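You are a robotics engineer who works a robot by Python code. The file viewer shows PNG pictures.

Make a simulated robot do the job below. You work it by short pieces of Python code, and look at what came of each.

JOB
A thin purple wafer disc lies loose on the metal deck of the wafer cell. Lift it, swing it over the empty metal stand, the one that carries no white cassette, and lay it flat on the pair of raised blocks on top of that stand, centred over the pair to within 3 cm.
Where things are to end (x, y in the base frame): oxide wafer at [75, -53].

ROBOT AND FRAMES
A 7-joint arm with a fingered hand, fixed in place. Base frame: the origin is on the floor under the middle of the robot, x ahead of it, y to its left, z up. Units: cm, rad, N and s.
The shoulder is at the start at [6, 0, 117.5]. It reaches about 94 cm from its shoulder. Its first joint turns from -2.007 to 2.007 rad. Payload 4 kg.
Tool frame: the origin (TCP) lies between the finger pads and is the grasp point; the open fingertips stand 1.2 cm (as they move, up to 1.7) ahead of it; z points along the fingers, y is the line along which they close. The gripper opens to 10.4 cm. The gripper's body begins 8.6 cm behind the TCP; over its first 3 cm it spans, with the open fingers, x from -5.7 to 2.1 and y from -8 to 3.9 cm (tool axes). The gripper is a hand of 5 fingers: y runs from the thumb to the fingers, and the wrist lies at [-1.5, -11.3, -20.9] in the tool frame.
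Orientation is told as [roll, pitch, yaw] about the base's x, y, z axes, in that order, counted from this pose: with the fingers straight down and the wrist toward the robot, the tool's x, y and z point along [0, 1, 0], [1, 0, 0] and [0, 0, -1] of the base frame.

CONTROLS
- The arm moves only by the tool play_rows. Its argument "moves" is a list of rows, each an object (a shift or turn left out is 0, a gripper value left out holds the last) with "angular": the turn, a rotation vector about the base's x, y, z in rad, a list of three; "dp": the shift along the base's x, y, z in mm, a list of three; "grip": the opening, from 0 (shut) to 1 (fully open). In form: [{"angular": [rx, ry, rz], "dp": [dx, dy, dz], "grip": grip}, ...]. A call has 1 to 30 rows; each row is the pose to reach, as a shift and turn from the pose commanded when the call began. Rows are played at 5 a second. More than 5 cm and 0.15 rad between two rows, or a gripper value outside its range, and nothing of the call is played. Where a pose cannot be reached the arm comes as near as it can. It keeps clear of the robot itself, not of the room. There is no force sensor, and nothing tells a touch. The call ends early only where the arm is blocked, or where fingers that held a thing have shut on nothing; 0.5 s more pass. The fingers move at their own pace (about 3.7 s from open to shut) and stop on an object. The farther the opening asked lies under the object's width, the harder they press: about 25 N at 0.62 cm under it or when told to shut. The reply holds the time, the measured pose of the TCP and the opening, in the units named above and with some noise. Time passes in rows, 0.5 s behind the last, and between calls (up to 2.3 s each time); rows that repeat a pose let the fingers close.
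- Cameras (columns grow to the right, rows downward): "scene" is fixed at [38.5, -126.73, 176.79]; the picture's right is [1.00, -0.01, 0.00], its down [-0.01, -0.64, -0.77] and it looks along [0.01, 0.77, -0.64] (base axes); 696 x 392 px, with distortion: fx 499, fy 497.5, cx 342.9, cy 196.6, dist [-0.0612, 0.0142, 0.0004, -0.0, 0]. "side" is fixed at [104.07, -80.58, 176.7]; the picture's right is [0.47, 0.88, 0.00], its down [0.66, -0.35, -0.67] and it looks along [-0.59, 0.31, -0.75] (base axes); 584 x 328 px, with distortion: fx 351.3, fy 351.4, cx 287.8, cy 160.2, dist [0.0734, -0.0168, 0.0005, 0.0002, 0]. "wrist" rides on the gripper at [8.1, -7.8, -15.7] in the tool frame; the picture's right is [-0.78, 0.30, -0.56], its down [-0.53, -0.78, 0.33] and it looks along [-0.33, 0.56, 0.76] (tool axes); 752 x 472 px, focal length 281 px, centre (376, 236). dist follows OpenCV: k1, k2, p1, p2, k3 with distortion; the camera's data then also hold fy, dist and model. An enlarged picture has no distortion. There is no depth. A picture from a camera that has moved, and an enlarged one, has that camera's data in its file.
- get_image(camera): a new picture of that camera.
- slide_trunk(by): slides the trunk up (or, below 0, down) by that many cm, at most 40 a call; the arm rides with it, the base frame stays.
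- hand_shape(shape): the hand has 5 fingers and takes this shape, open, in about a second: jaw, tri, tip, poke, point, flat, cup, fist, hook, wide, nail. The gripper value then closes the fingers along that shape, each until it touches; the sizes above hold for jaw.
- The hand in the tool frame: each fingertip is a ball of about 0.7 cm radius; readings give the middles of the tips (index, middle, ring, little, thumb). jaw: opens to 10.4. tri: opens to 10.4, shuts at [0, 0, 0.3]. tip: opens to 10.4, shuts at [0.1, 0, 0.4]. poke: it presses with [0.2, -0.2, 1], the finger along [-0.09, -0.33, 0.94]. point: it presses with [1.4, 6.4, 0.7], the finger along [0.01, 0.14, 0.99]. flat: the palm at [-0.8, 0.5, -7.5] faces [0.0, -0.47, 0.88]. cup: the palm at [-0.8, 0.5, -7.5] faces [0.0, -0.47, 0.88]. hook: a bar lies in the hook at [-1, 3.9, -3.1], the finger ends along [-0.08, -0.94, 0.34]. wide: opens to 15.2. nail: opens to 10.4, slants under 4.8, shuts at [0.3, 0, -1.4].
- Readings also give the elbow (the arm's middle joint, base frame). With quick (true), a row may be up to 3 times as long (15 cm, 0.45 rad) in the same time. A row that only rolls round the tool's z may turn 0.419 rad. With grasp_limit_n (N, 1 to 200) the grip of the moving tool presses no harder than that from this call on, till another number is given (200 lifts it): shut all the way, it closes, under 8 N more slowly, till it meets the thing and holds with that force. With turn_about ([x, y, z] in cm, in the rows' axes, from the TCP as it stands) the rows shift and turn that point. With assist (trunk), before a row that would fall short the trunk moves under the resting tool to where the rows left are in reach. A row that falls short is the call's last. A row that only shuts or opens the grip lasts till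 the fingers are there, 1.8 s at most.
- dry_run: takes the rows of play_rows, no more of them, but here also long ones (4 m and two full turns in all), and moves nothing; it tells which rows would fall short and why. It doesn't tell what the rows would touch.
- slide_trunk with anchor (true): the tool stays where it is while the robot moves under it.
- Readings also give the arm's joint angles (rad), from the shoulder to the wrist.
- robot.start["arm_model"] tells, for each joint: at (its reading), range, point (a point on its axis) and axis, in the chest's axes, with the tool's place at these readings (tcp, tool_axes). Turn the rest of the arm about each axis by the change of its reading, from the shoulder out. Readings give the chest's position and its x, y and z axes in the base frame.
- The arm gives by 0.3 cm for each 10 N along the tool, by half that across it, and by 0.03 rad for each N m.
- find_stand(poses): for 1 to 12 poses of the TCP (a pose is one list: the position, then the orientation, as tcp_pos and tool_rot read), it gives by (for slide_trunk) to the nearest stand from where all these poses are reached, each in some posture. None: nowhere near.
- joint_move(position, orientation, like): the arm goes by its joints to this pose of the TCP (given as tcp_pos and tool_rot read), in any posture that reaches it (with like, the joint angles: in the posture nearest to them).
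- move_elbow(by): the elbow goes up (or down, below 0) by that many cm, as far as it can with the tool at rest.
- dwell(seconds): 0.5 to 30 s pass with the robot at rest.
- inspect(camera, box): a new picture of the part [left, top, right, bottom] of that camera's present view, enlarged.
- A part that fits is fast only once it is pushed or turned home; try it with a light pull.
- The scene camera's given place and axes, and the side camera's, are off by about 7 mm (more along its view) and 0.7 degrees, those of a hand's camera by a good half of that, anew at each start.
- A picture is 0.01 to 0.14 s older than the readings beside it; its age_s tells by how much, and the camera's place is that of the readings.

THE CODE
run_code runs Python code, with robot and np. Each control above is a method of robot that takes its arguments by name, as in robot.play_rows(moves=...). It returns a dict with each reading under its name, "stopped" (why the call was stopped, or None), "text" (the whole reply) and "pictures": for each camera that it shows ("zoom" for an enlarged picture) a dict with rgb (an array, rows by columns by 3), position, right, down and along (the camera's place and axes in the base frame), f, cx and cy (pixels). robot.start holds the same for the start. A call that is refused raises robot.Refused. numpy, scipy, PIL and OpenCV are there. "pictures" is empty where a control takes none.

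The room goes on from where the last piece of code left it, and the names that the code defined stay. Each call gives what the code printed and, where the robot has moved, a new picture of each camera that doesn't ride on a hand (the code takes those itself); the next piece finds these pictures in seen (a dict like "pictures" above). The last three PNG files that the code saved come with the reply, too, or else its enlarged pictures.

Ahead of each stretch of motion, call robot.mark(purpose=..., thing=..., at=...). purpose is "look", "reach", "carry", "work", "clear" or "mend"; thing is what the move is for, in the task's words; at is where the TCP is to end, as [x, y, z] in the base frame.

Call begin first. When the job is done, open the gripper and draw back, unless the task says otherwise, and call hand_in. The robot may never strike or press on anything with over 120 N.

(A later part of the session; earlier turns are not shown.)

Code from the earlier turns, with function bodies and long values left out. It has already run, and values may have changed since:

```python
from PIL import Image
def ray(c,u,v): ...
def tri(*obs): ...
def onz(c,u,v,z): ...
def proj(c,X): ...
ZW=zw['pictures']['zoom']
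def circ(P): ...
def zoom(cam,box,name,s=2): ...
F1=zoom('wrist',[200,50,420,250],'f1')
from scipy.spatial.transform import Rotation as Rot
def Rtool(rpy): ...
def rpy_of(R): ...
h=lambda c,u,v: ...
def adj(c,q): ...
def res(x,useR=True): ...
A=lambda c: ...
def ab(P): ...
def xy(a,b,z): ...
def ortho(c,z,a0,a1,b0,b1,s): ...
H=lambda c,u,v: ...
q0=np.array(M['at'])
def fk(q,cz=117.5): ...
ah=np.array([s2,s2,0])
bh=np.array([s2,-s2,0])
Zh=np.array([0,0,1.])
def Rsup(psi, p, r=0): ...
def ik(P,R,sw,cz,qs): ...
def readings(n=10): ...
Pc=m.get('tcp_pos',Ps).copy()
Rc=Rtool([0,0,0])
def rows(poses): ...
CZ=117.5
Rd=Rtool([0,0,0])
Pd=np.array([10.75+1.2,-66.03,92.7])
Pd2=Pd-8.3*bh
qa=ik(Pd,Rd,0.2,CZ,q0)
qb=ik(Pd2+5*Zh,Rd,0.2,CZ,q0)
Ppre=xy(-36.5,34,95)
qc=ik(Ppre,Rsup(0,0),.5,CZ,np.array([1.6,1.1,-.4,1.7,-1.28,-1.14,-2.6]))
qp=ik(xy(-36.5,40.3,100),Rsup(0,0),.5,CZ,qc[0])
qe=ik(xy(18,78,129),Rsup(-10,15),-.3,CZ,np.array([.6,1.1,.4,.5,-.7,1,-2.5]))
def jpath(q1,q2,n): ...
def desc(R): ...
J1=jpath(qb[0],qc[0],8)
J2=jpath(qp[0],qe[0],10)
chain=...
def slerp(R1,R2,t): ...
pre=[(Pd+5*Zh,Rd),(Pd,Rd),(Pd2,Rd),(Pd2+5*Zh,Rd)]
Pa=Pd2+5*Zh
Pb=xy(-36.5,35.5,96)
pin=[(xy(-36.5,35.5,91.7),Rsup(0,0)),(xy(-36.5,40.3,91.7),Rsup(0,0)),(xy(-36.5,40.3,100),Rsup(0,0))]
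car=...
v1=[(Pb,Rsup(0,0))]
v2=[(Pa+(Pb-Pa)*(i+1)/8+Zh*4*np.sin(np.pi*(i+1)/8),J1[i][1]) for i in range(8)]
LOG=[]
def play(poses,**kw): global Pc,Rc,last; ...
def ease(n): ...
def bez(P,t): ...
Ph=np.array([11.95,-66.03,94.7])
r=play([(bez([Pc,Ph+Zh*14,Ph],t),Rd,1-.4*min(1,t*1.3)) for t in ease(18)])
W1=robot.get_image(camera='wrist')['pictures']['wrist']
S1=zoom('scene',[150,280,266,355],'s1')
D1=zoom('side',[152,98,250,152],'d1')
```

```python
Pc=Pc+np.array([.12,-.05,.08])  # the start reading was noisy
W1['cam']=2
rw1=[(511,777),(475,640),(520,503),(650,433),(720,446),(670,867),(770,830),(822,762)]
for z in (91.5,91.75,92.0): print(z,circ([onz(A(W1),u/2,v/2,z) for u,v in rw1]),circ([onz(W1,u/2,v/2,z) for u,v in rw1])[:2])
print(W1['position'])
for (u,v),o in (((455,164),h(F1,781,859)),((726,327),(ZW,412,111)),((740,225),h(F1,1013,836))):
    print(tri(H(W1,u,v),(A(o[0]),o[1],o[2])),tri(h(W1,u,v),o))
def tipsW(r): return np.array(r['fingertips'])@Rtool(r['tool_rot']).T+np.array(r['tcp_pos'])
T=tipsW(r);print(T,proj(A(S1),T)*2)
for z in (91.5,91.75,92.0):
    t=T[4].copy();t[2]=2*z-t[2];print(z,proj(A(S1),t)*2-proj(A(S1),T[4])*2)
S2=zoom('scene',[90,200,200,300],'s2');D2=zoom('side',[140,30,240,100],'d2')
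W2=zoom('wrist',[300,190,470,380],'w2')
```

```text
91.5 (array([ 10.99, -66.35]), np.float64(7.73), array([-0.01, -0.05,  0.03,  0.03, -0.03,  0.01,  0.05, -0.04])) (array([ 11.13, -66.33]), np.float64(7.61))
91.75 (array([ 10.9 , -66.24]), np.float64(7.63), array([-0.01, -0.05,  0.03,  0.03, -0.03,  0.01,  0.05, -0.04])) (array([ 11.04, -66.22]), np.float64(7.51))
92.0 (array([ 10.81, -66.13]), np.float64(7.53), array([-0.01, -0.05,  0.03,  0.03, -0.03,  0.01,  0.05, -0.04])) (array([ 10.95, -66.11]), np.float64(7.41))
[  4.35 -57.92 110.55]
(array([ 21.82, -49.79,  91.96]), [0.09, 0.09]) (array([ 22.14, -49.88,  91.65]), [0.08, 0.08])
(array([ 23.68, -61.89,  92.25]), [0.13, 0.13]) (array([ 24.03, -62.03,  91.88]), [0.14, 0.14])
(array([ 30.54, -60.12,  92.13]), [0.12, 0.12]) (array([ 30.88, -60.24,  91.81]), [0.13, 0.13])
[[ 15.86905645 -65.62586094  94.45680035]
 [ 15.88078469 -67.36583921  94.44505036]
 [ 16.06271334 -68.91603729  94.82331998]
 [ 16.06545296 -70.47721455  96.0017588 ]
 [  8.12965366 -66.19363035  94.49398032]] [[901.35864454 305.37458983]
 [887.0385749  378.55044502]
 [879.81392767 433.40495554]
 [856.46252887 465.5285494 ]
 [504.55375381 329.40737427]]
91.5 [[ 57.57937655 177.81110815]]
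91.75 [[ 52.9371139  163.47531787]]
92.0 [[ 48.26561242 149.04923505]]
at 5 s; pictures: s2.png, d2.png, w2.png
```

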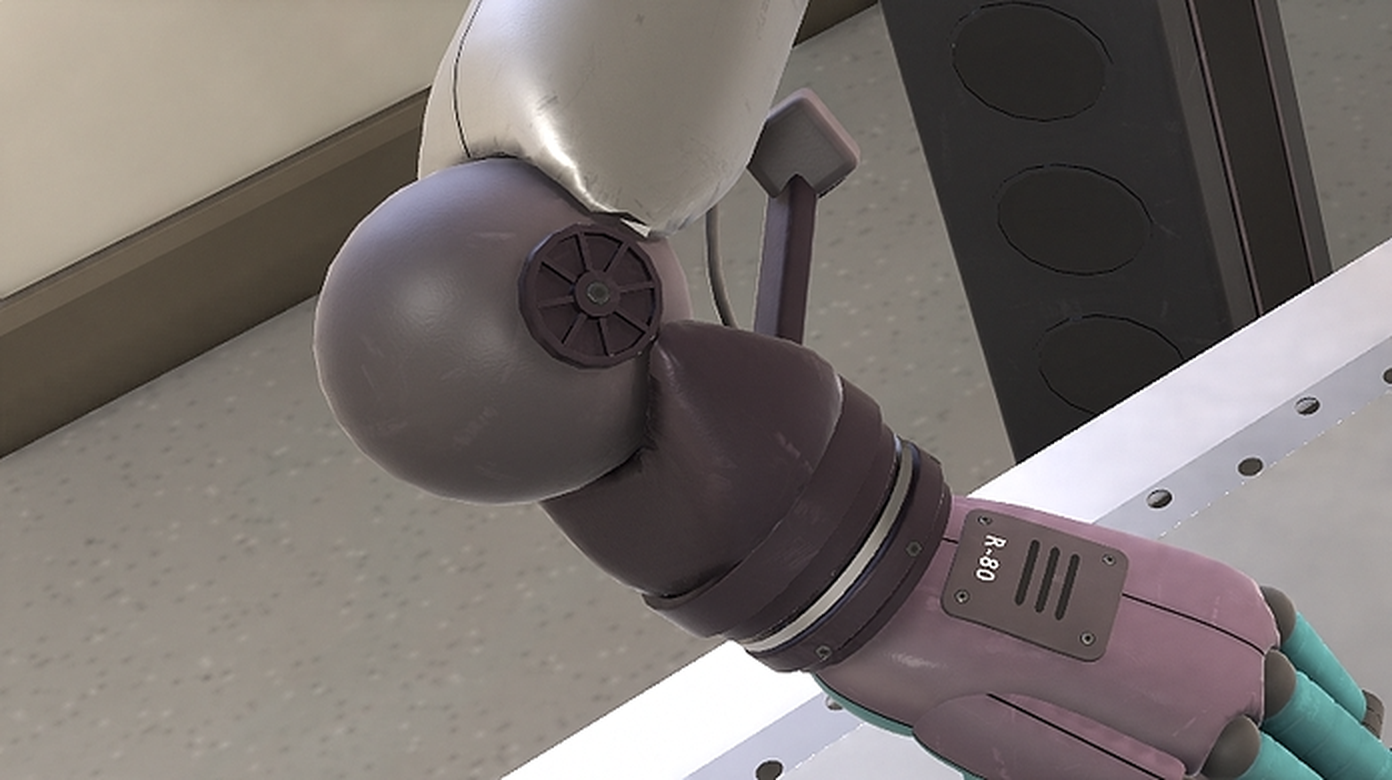

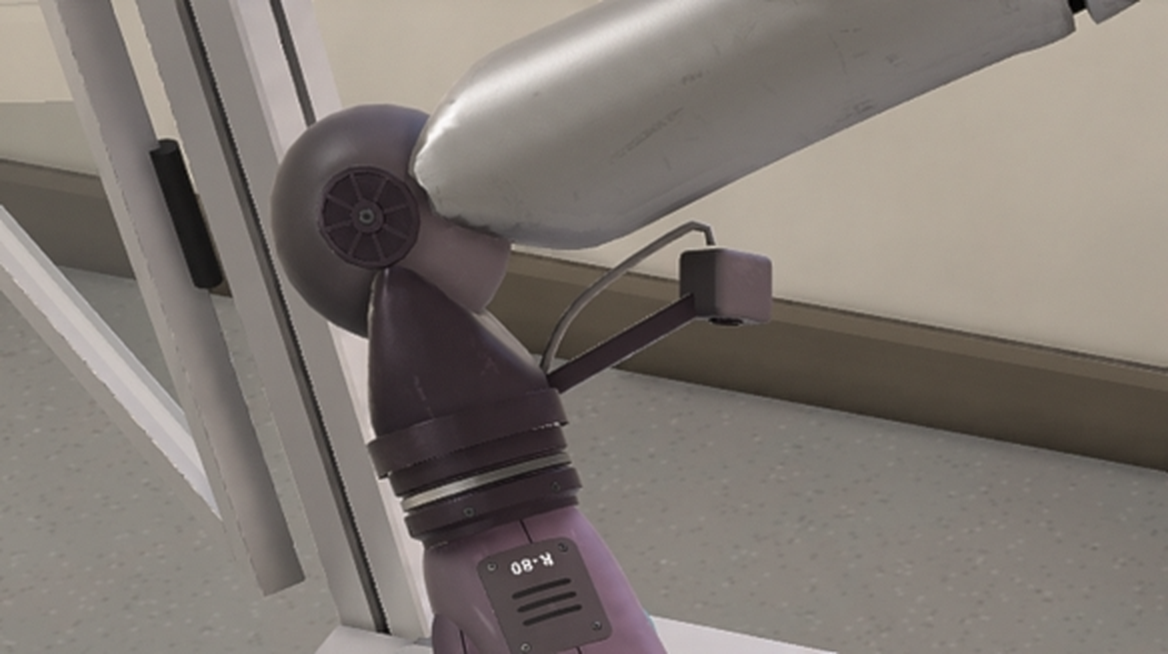

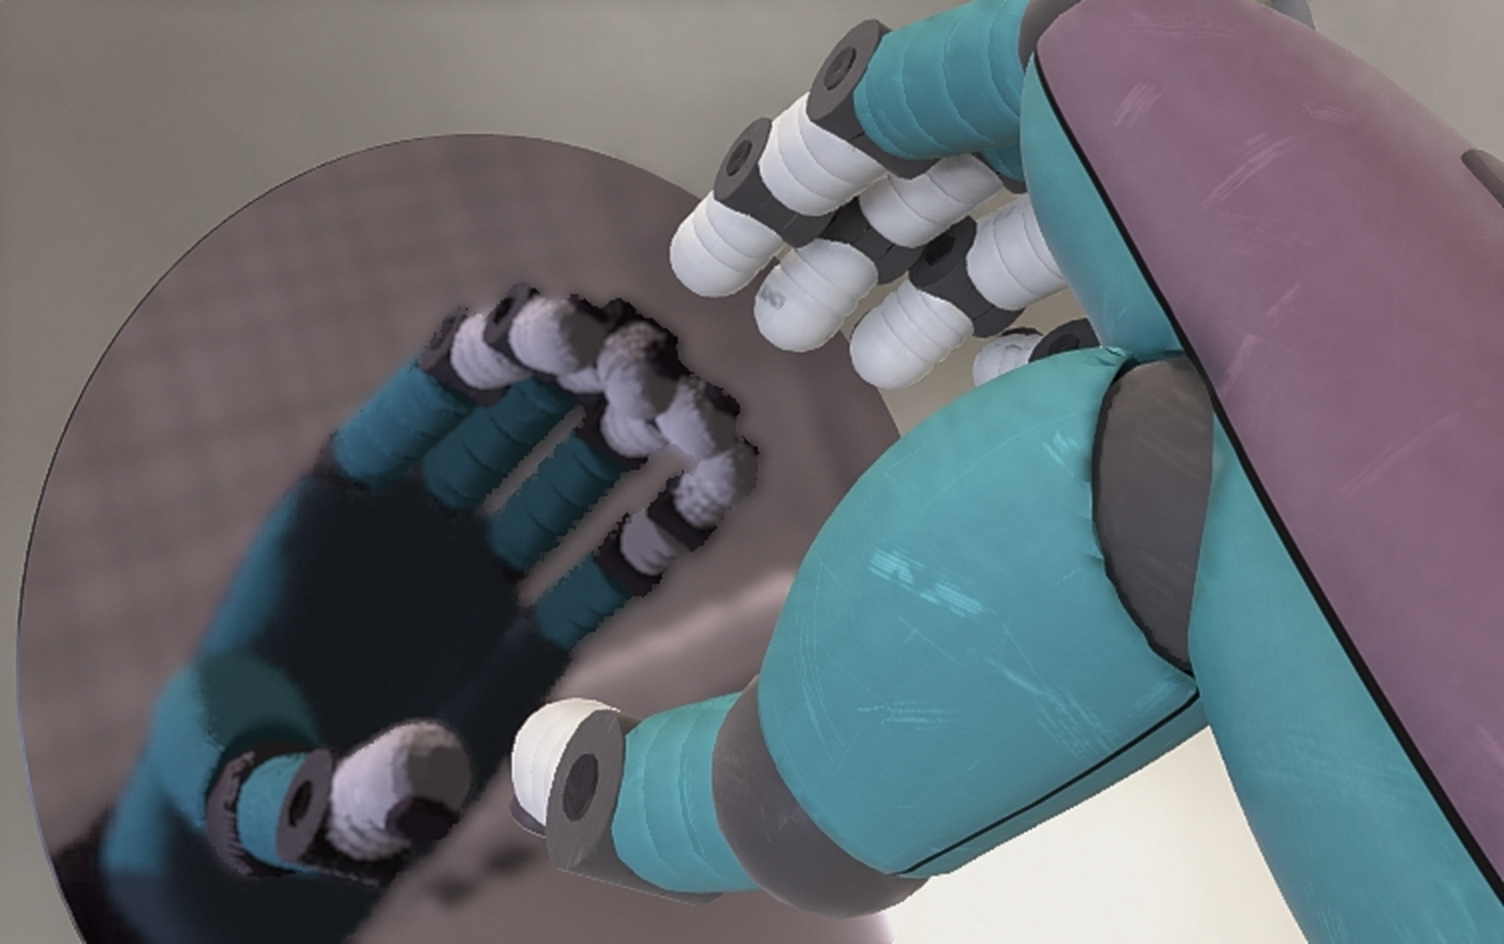

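```python
P0=Pc.copy();Pt=np.array([Pc[0],Pc[1],93.02])
robot.mark(purpose='reach',thing='purple wafer',at=Pt.tolist())
r=play([(P0+(Pt-P0)*t,Rd) for t in (.35,.7,.9,1)])
S1=zoom('scene',[150,280,266,355],'s1');S1['cam']=0
W2=zoom('wrist',[300,190,470,380],'w2')
D1=zoom('side',[152,98,250,152],'d1');D1['cam']=1
```

```text
time_s: 5.8
tcp_pos: [12.0, -66.01, 93.25]
tool_rot: [-0.001, -0.001, 0.001]
finger_gap: 6.23
shape: jaw
fingertips: [[0.59, 3.79, 0.35], [-1.15, 3.8, 0.36], [-2.7, 3.98, -0.02], [-4.26, 3.98, -1.2], [0.03, -3.95, 0.32]]
joint angles: [1.593, 1.363, -0.216, 0.524, 0.873, 1.408, -1.864]
elbow: [5.29, -33.91, 124.71]
joints allow a turn about the tool's z of: [3.316, -0.175]
trunk travel left (down, up): [-75.5, 23.5]
chest position: [0.01, -0.18, 117.59]
chest axes: [[1.0, 0.0, 0.0001], [0.0, 1.0, 0.0018], [-0.0001, -0.0018, 1.0]]
stopped None err [-0.07  0.07  0.23] [-0.001 -0.001  0.001] ab [-38.19  55.16  93.25]
at 6 s; pictures: scene, side, s1.png, w2.png, d1.png
```

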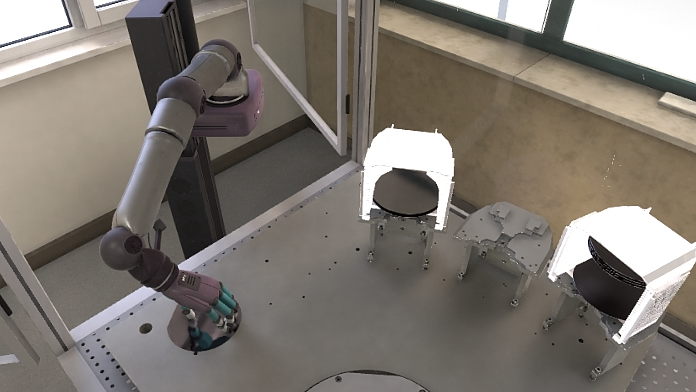

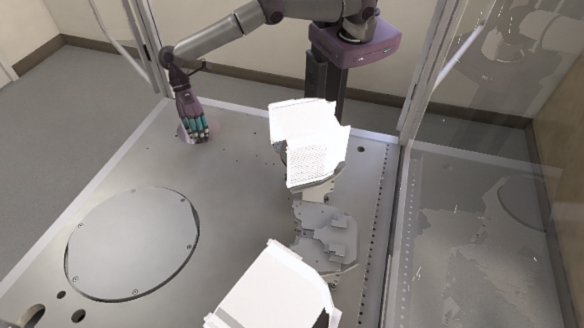

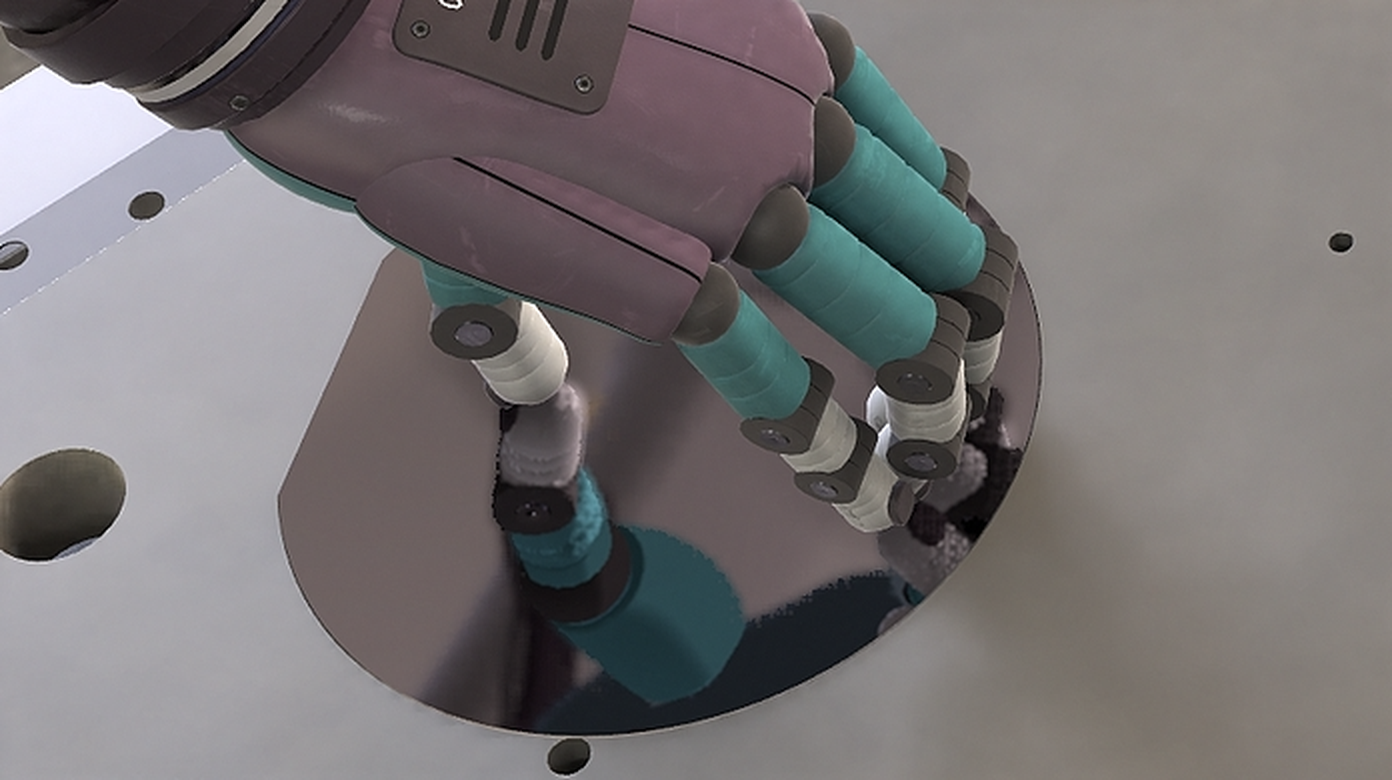

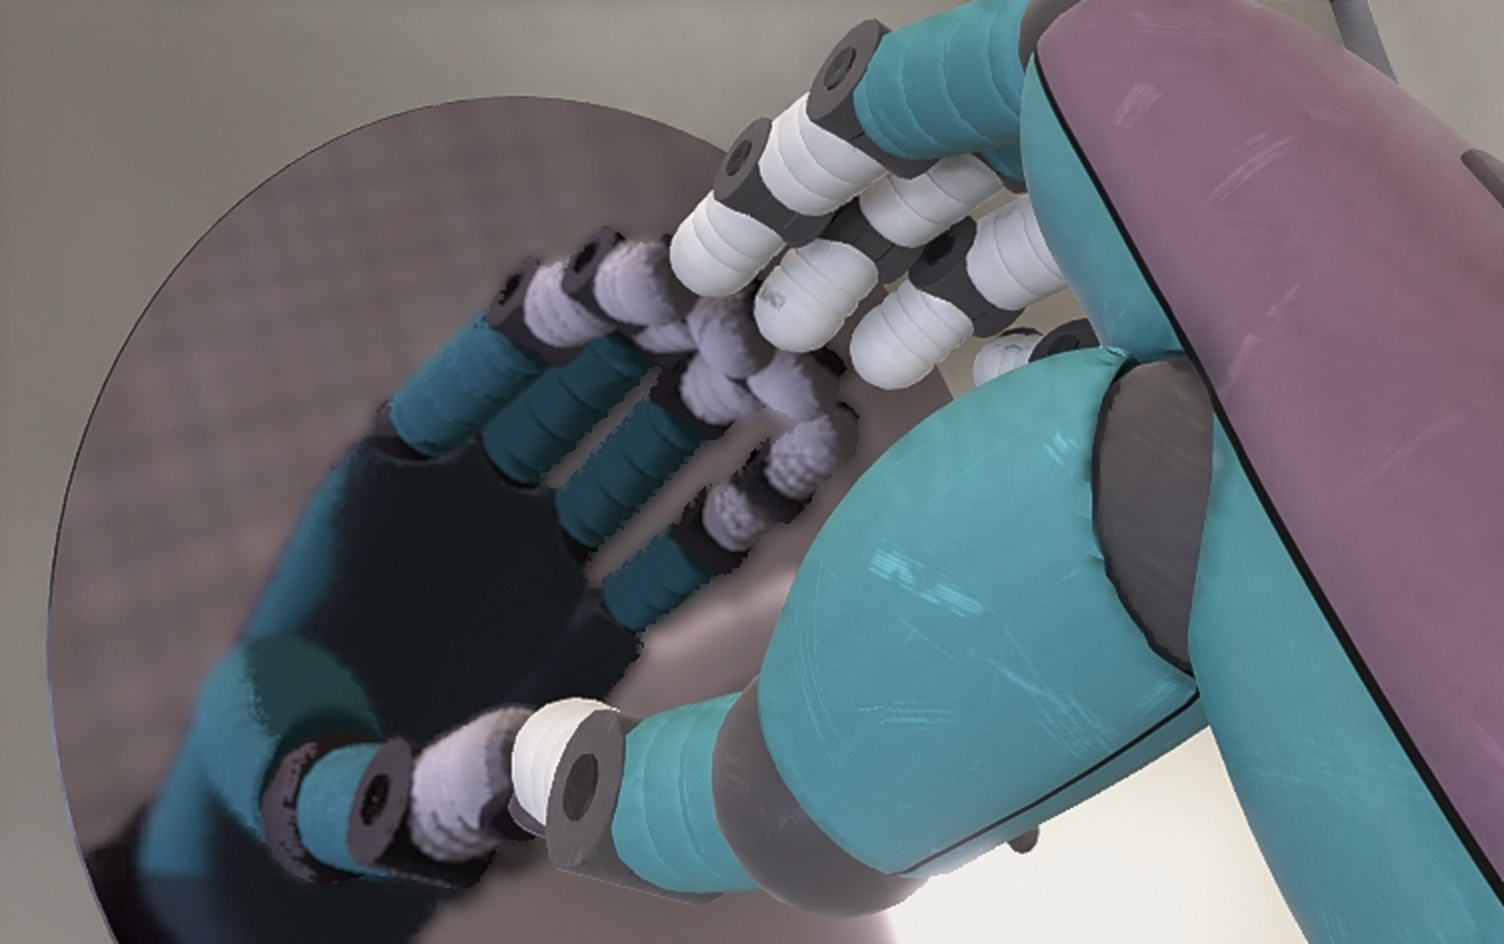

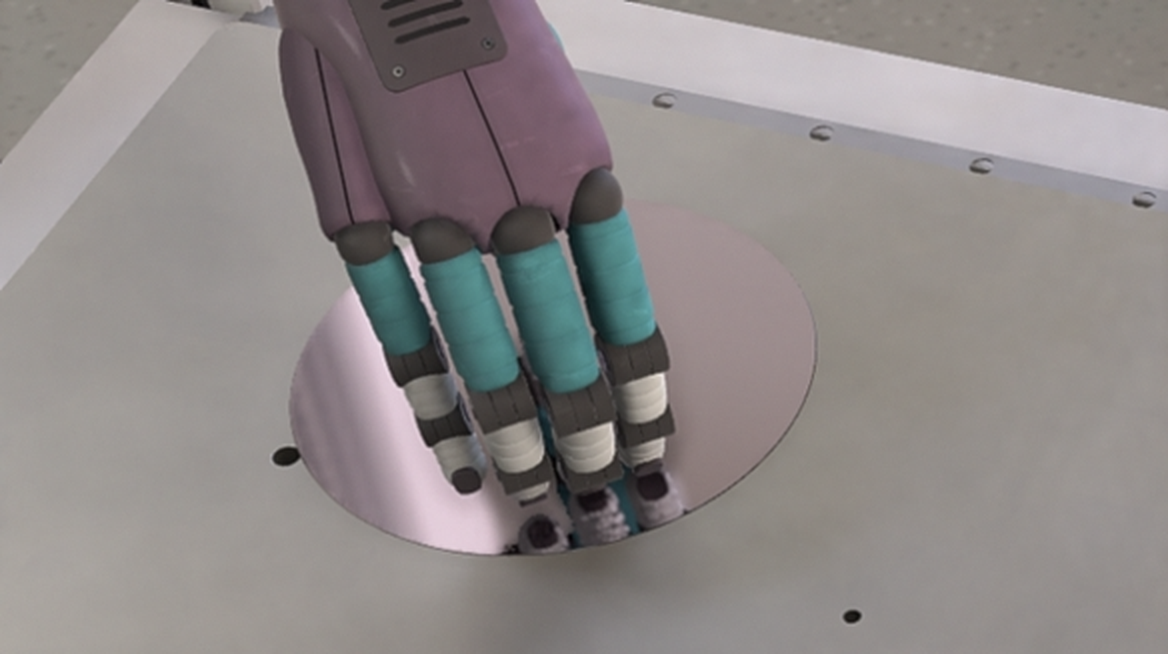

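```python
P0=Pc.copy()-.25*Zh
robot.mark(purpose='work',thing='purple wafer (slide it to the deck edge)',at=(P0-8.3*bh).tolist())
r=play([(P0,Rd)]+[(P0-d*bh,Rd) for d in (.1,.6,1.3,2.0,2.5)])
S1=zoom('scene',[130,265,266,355],'s1');S1['cam']=0
W1=robot.get_image(camera='wrist')['pictures']['wrist'];W1['cam']=2;Image.fromarray(W1['rgb']).resize((1504,944),Image.LANCZOS).save('w1.png')
```

```text
time_s: 7.5
tcp_pos: [10.35, -64.36, 93.21]
tool_rot: [-0.005, -0.003, 0.001]
finger_gap: 6.16
shape: jaw
fingertips: [[0.59, 3.79, 0.35], [-1.09, 3.96, 0.41], [-2.7, 3.98, -0.02], [-4.26, 3.98, -1.2], [0.03, -3.95, 0.32]]
joint angles: [1.607, 1.292, -0.209, 0.675, 0.871, 1.368, -1.946]
elbow: [4.81, -33.72, 127.38]
joints allow a turn about the tool's z of: [3.665, -0.349]
trunk travel left (down, up): [-75.5, 23.5]
chest position: [0.1, -0.12, 117.66]
chest axes: [[1.0, 0.0, 0.0001], [0.0, 1.0, 0.0013], [-0.0001, -0.0013, 1.0]]
stopped None err [ 0.05 -0.05  0.44] [-0.005 -0.003  0.001] ab [-38.19  52.83  93.21]
at 8 s; pictures: scene, side, s1.png, w1.png
```

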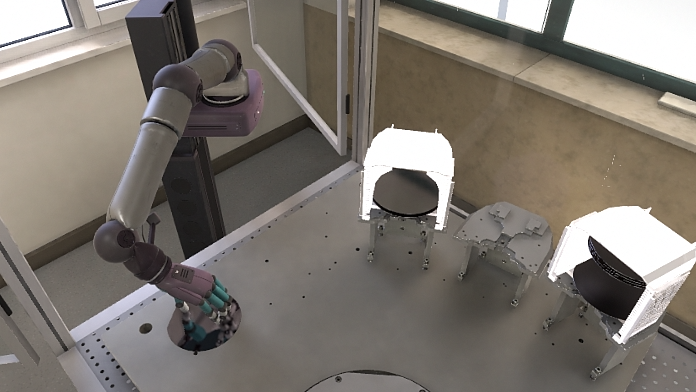

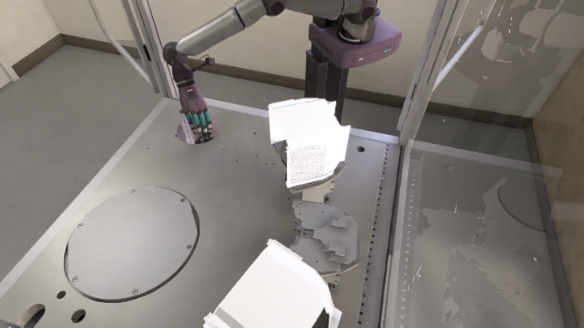

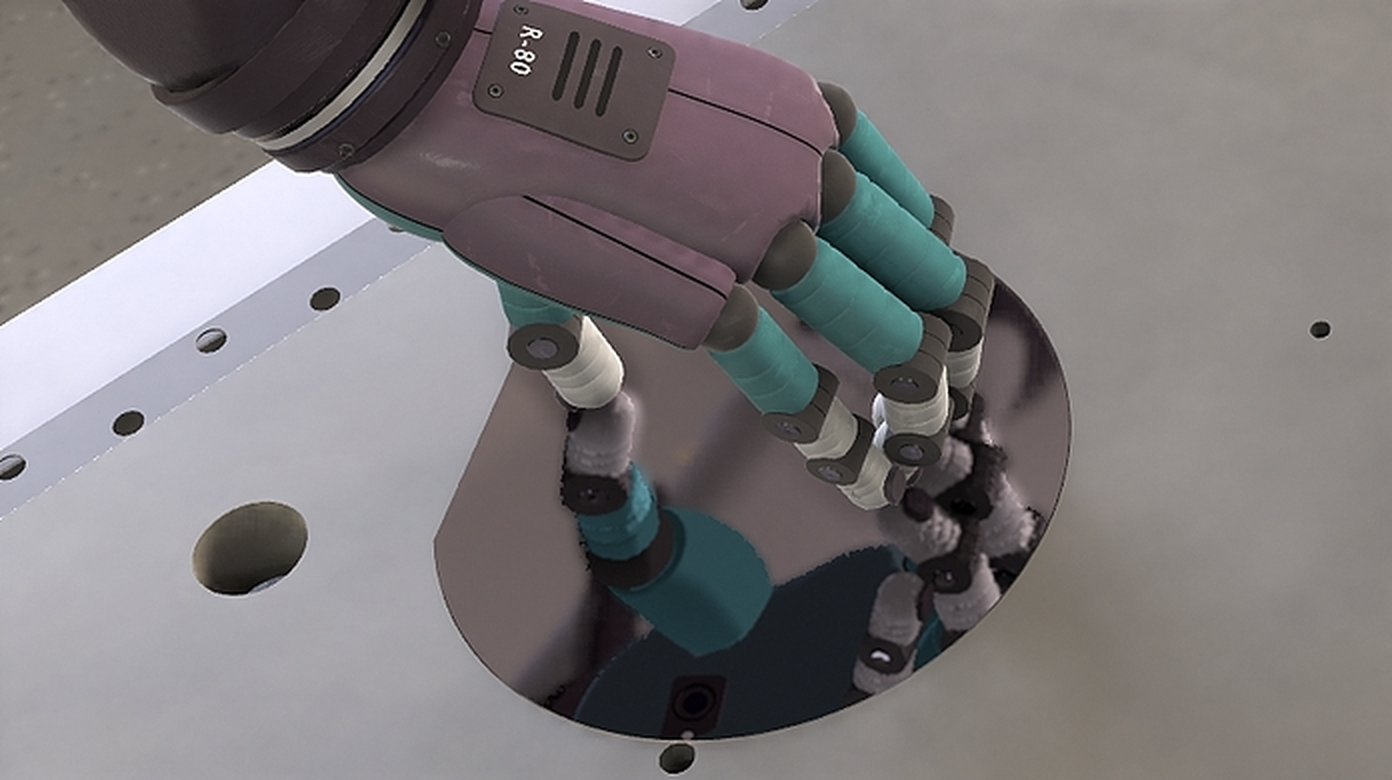

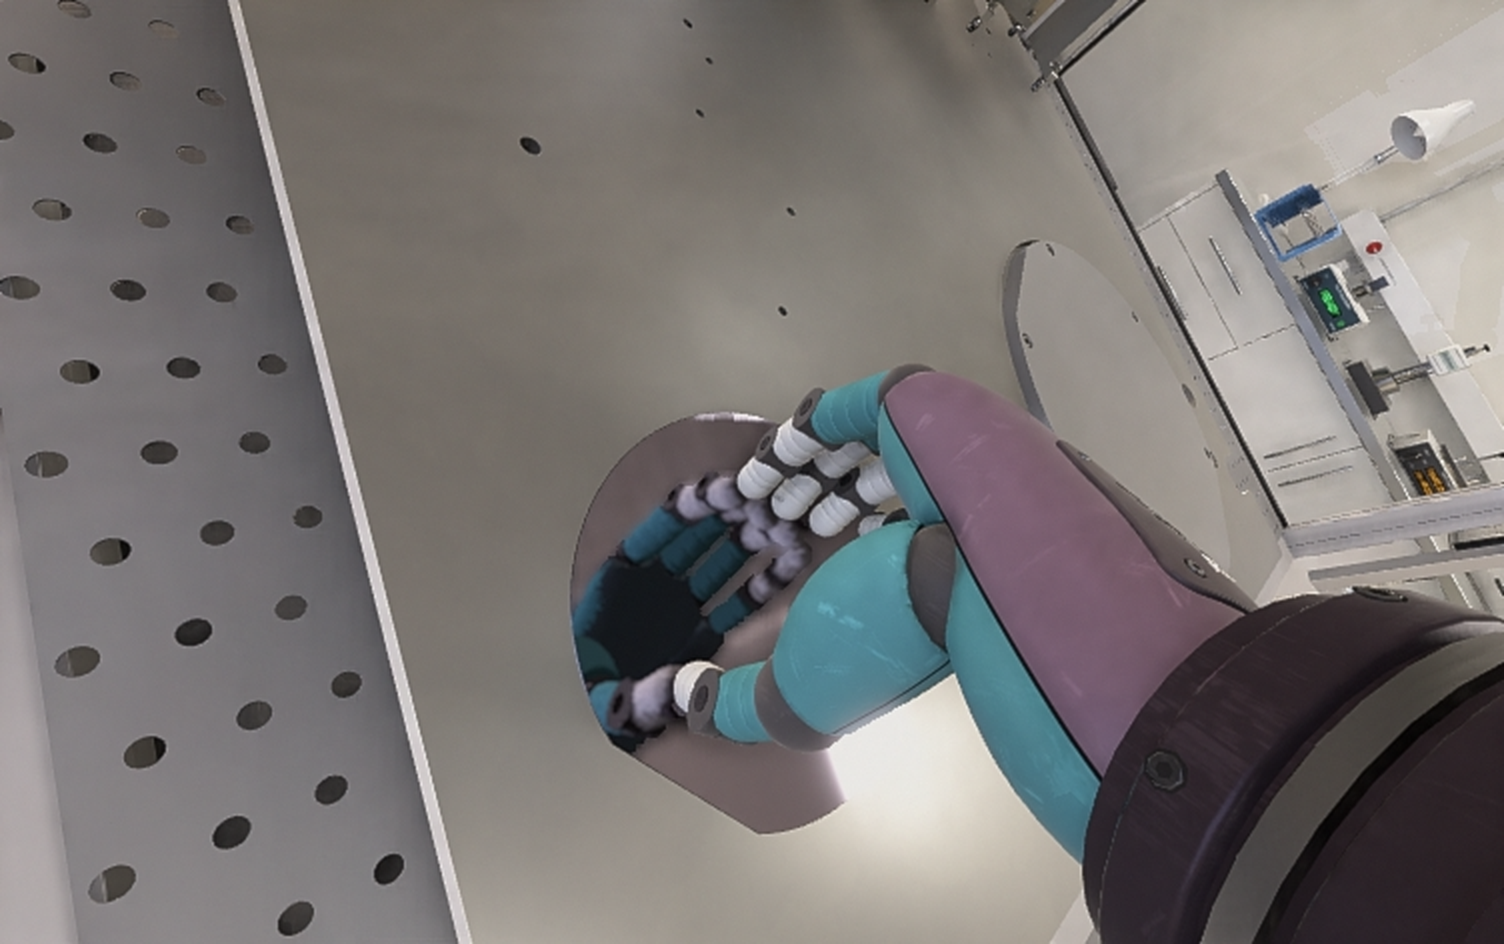

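```python
Rt=Rtool([0,-0.075,0])
th=np.array([0.05,-5.85,0.23])
print('fingers above thumb',(Rt@(np.array([-1.1,5.93,1.2])-[0,-5.85,1.03]))[2])
Pt=xy(-39.1,52.3,92.6)-Rt@th;P0=Pc.copy();print(P0,Pt)
robot.mark(purpose='mend',thing='purple wafer (thumb pad onto it)',at=Pt.tolist())
ps=[(P0+.9*Zh,Rd,.6)]+[(bez([P0+.9*Zh,P0+2*Zh,Pt+2*Zh,Pt+.8*Zh],t),slerp(Rd,Rt,t),min(1,.6+.7*t)) for t in np.linspace(0,1,9)[1:]]+[(Pt+d*Zh,Rt,1) for d in (.45,.2,0)]
r=play(ps)
robot.mark(purpose='work',thing='purple wafer (slide it to the deck edge)',at=(Pt-8.3*bh).tolist())
r=play([(Pt-d*bh,Rt) for d in (.3,.9,1.6,2.2,2.5)])
S1=zoom('scene',[130,265,266,355],'s1');S1['cam']=0
W1=robot.get_image(camera='wrist')['pictures']['wrist'];W1['cam']=2;Image.fromarray(W1['rgb']).resize((1504,944),Image.LANCZOS).save('w1.png')
```

```text
fingers above thumb 0.7131498525938295
[ 10.30223305 -64.31223305  92.77      ] [ 15.15013026 -64.6795598   93.26769222]
time_s: 10.4
tcp_pos: [15.09, -64.58, 93.33]
tool_rot: [0.001, -0.077, 0.001]
finger_gap: 9.89
shape: jaw
fingertips: [[0.6, 5.87, 0.29], [-1.1, 5.93, 0.39], [-2.71, 5.97, 0.03], [-4.29, 5.45, -1.73], [-0.01, -5.89, 0.08]]
joint angles: [1.578, 1.306, -0.155, 0.665, 0.902, 1.351, -1.913]
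elbow: [6.11, -33.86, 126.82]
joints allow a turn about the tool's z of: [3.491, -0.349]
trunk travel left (down, up): [-75.5, 23.5]
chest position: [0.11, -0.16, 117.66]
chest axes: [[1.0, 0.0, 0.0], [0.0, 1.0, 0.0017], [0.0, -0.0017, 1.0]]
stopped None err [-0.06  0.1   0.06] [ 0.001 -0.002  0.001] ab [-34.99  56.34  93.33]
time_s: 11.9
tcp_pos: [13.29, -62.81, 93.24]
tool_rot: [0.001, -0.077, 0.001]
finger_gap: 10.0
shape: jaw
fingertips: [[0.6, 5.87, 0.29], [-1.1, 5.93, 0.39], [-2.71, 5.97, 0.03], [-4.29, 5.45, -1.73], [0.0, -6.0, 0.11]]
joint angles: [1.585, 1.241, -0.187, 0.799, 0.932, 1.335, -1.995]
elbow: [5.56, -33.18, 128.75]
joints allow a turn about the tool's z of: [3.665, -0.524]
trunk travel left (down, up): [-75.5, 23.5]
chest position: [0.1, -0.16, 117.62]
chest axes: [[1.0, 0.0, 0.0001], [0.0, 1.0, 0.0017], [-0.0001, -0.0017, 1.0]]
stopped None err [-0.09  0.1  -0.03] [ 0.001 -0.002  0.001] ab [-35.02  53.81  93.24]
at 12 s; pictures: scene, side, s1.png, w1.png
```

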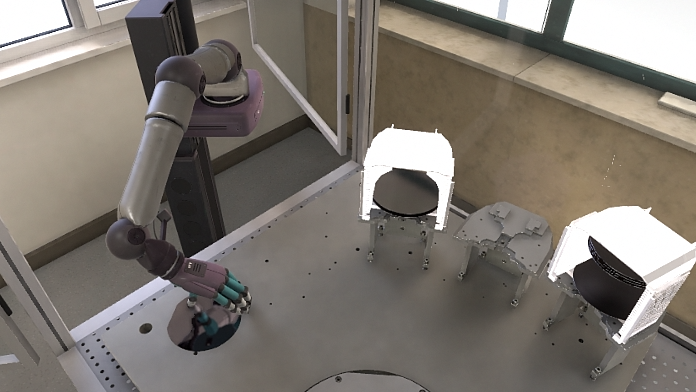

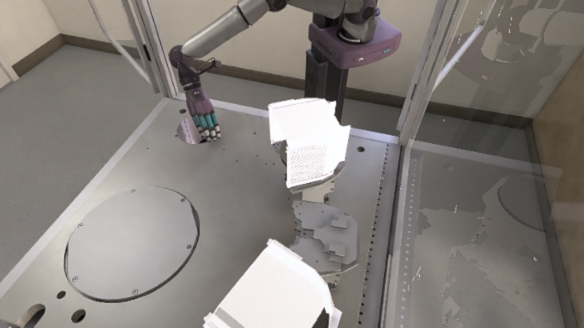

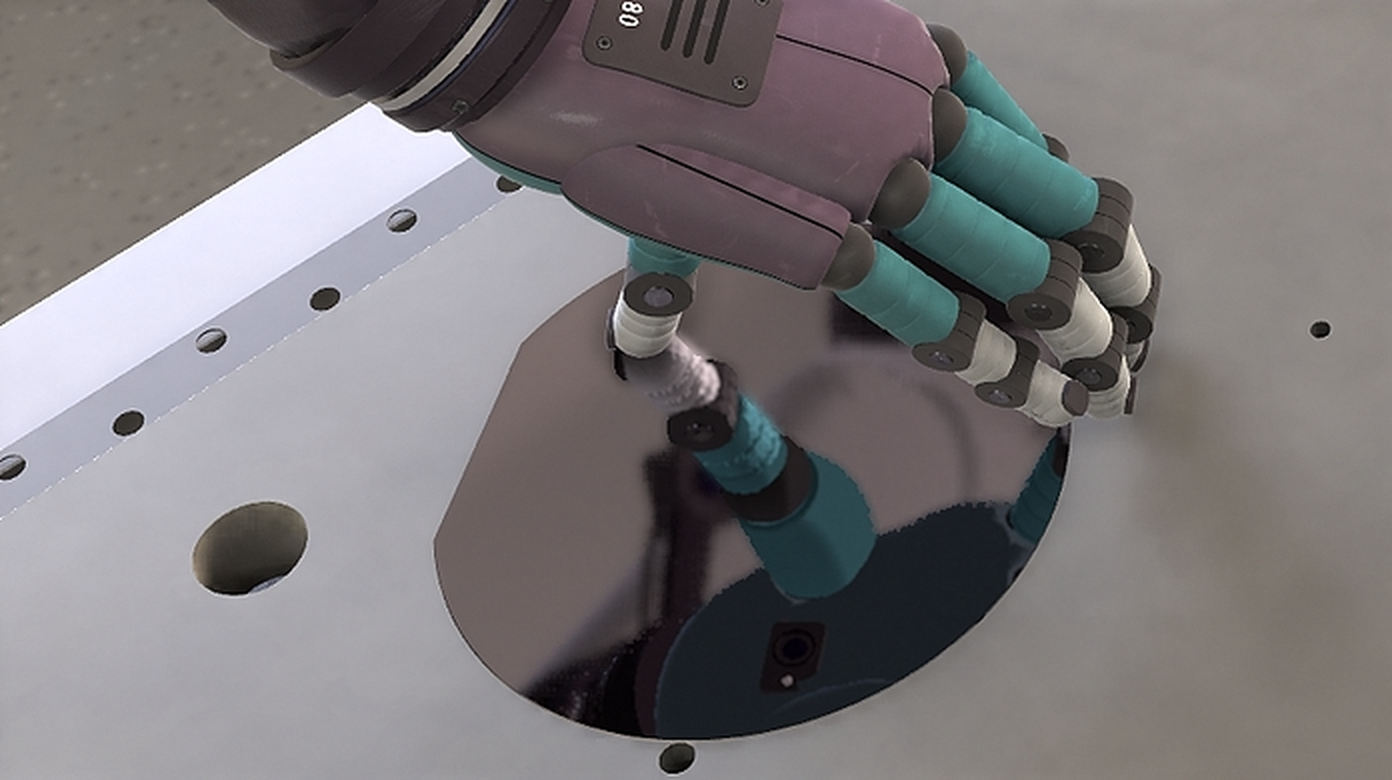

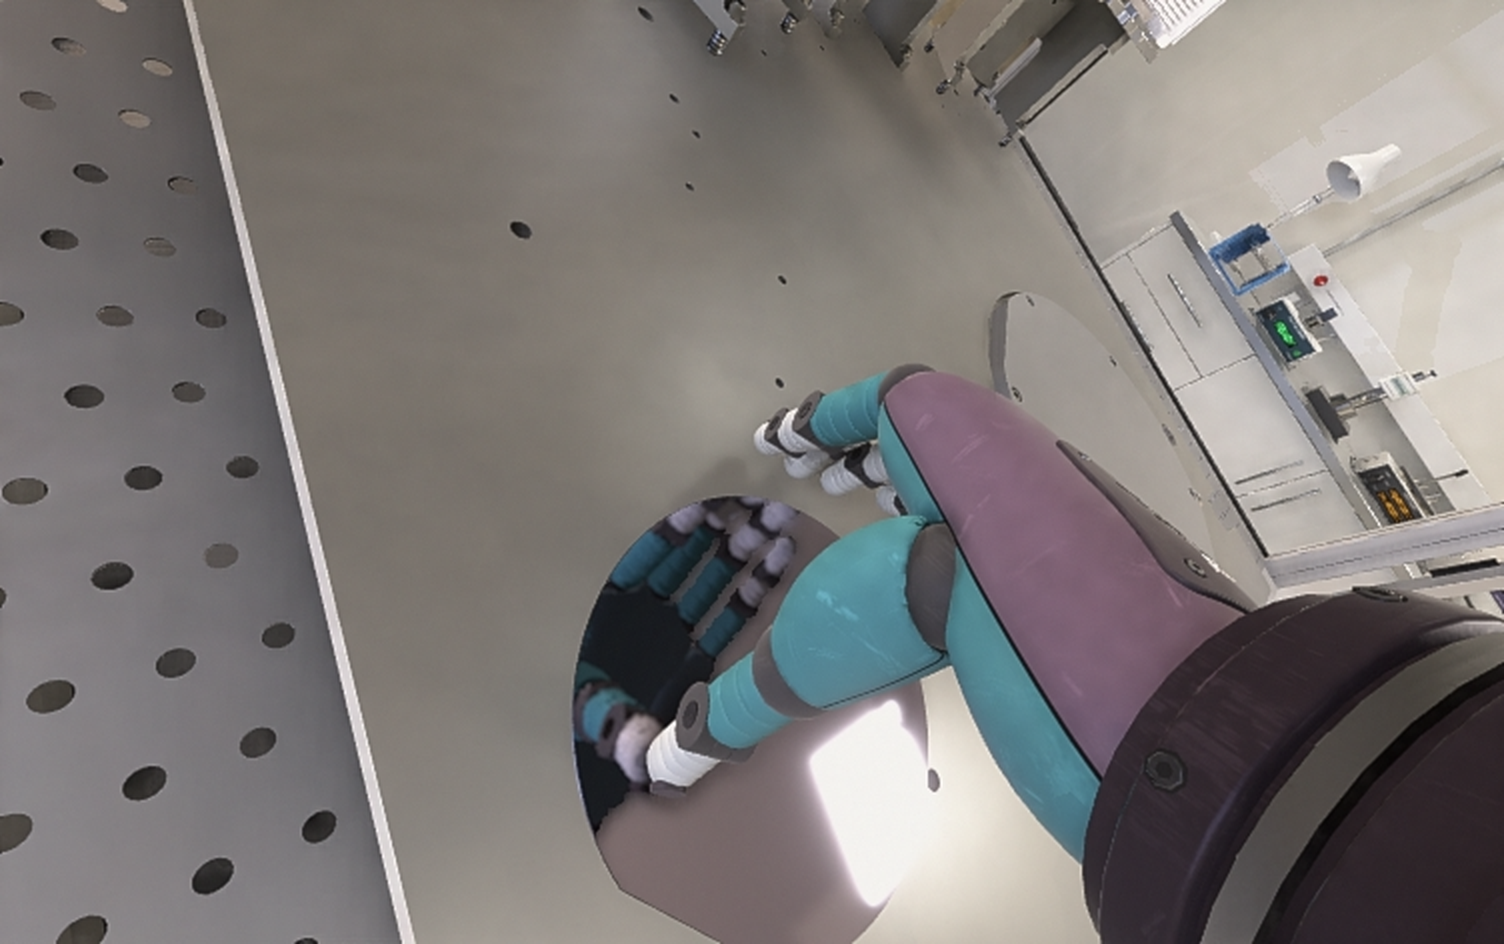

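```python
T=tipsW(r);print(T)
def crop(p,uv,half,name,s=6):
    u,v=[int(round(x)) for x in uv];im=p['rgb'][max(0,v-half):v+half,max(0,u-half):u+half].astype(float)
    im=(255*(im/255)**.7).astype(np.uint8)
    Image.fromarray(im).resize((im.shape[1]*s,im.shape[0]*s),Image.BICUBIC).save(name+'.png');return max(0,u-half),max(0,v-half)
S3=robot.inspect(camera='scene',box=[160,280,230,325])['pictures']['zoom'];S3['cam']=0
W3=robot.inspect(camera='wrist',box=[280,340,390,410])['pictures']['zoom'];W3['cam']=2
for p,n in((S3,'c1'),(W3,'c2')):
    uv=proj(A(p),T[4])[0];hf,s=(70,6) if n=='c1' else (220,2);o=crop(p,uv,hf,n,s)
    print(n,p['f'],(uv-o)*s,'px/cm',p['f']/((T[4]-p['position'])@p['along'])*s)
    for hh in (.7,.8,.9,1.0):
        print(hh,(proj(A(p),T[4]-2*hh*Zh)[0]-uv)*s)
```

```text
[[ 19.16426553 -62.20383573  93.40300114]
 [ 19.23361077 -63.90366639  93.30621796]
 [ 19.24753385 -65.51401246  93.66662282]
 [ 18.5953922  -67.09642461  95.37983124]
 [  7.31624272 -62.81586376  92.66878239]]
c1 4202.7 [420.25531435 418.28484971] px/cm 245.5587433683511
0.7 [ 66.32176786 210.45657365]
0.8 [ 75.70225035 240.22333451]
0.9 [ 85.05948117 269.91631167]
1.0 [ 94.39354668 299.53577913]
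c2 1897.3 [439.70898888 440.60504642] px/cm 242.1201326319572
0.7 [-151.50494164    4.61499186]
0.8 [-171.7034801     5.23025952]
0.9 [-191.56767187    5.83534265]
1.0 [-211.10575045    6.43049204]
at 12 s; pictures: c1.png, c2.png
```

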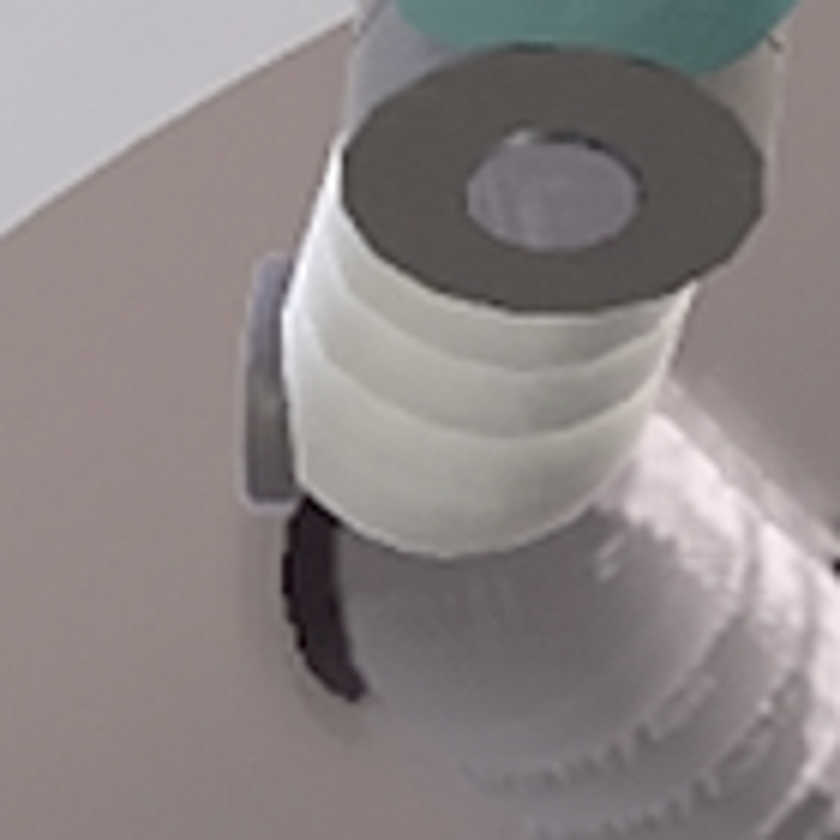

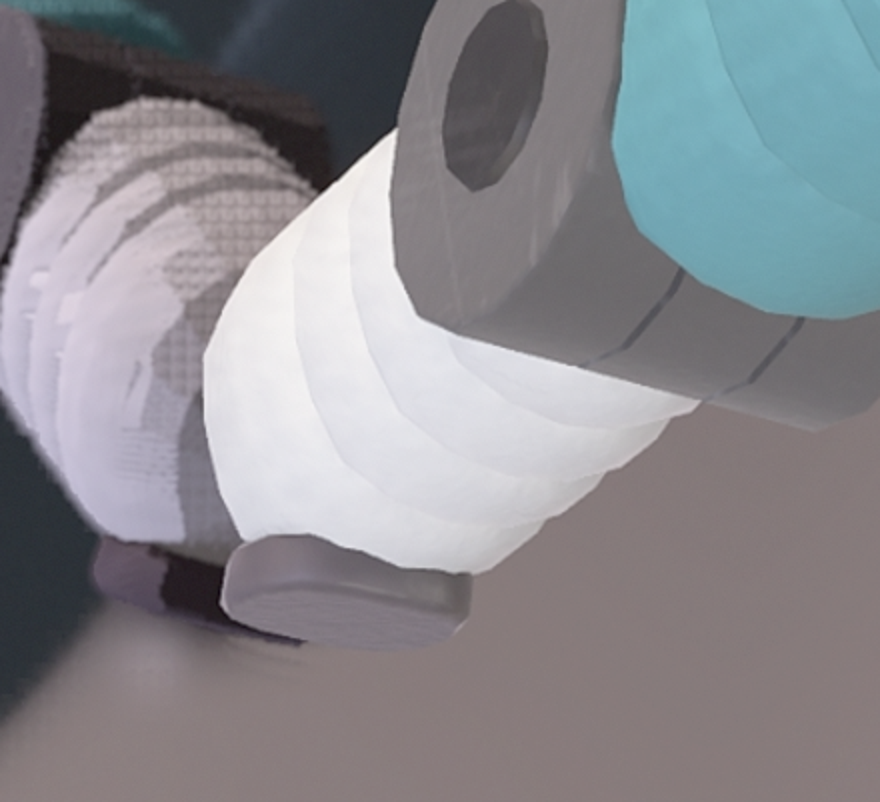

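```python
P0=Pc.copy()-.33*Zh
robot.mark(purpose='work',thing='purple wafer (slide it to the deck edge)',at=(P0-6*bh).tolist())
r=play([(P0,Rt)]+[(P0-d*bh,Rt) for d in (.05,.5,1.1,1.5)])
S1=zoom('scene',[130,265,266,355],'s1');S1['cam']=0
W1=robot.get_image(camera='wrist')['pictures']['wrist'];W1['cam']=2;Image.fromarray(W1['rgb']).resize((1504,944),Image.LANCZOS).save('w1.png')
```

```text
time_s: 13.4
tcp_pos: [12.23, -61.81, 93.11]
tool_rot: [0.002, -0.073, -0.001]
finger_gap: 10.11
shape: jaw
fingertips: [[0.6, 5.87, 0.29], [-1.1, 5.93, 0.39], [-2.71, 5.97, 0.03], [-4.3, 5.45, -1.84], [0.01, -6.39, -0.1]]
joint angles: [1.597, 1.215, -0.187, 0.862, 0.929, 1.321, -2.035]
elbow: [5.1, -32.71, 129.52]
joints allow a turn about the tool's z of: [3.84, -0.698]
trunk travel left (down, up): [-75.5, 23.5]
chest position: [0.1, -0.15, 117.62]
chest axes: [[1.0, 0.0, 0.0001], [0.0, 1.0, 0.0016], [-0.0001, -0.0016, 1.0]]
stopped None err [-0.09  0.04  0.17] [ 0.002  0.002 -0.001] ab [-35.06  52.35  93.11]
at 14 s; pictures: scene, side, s1.png, w1.png
```

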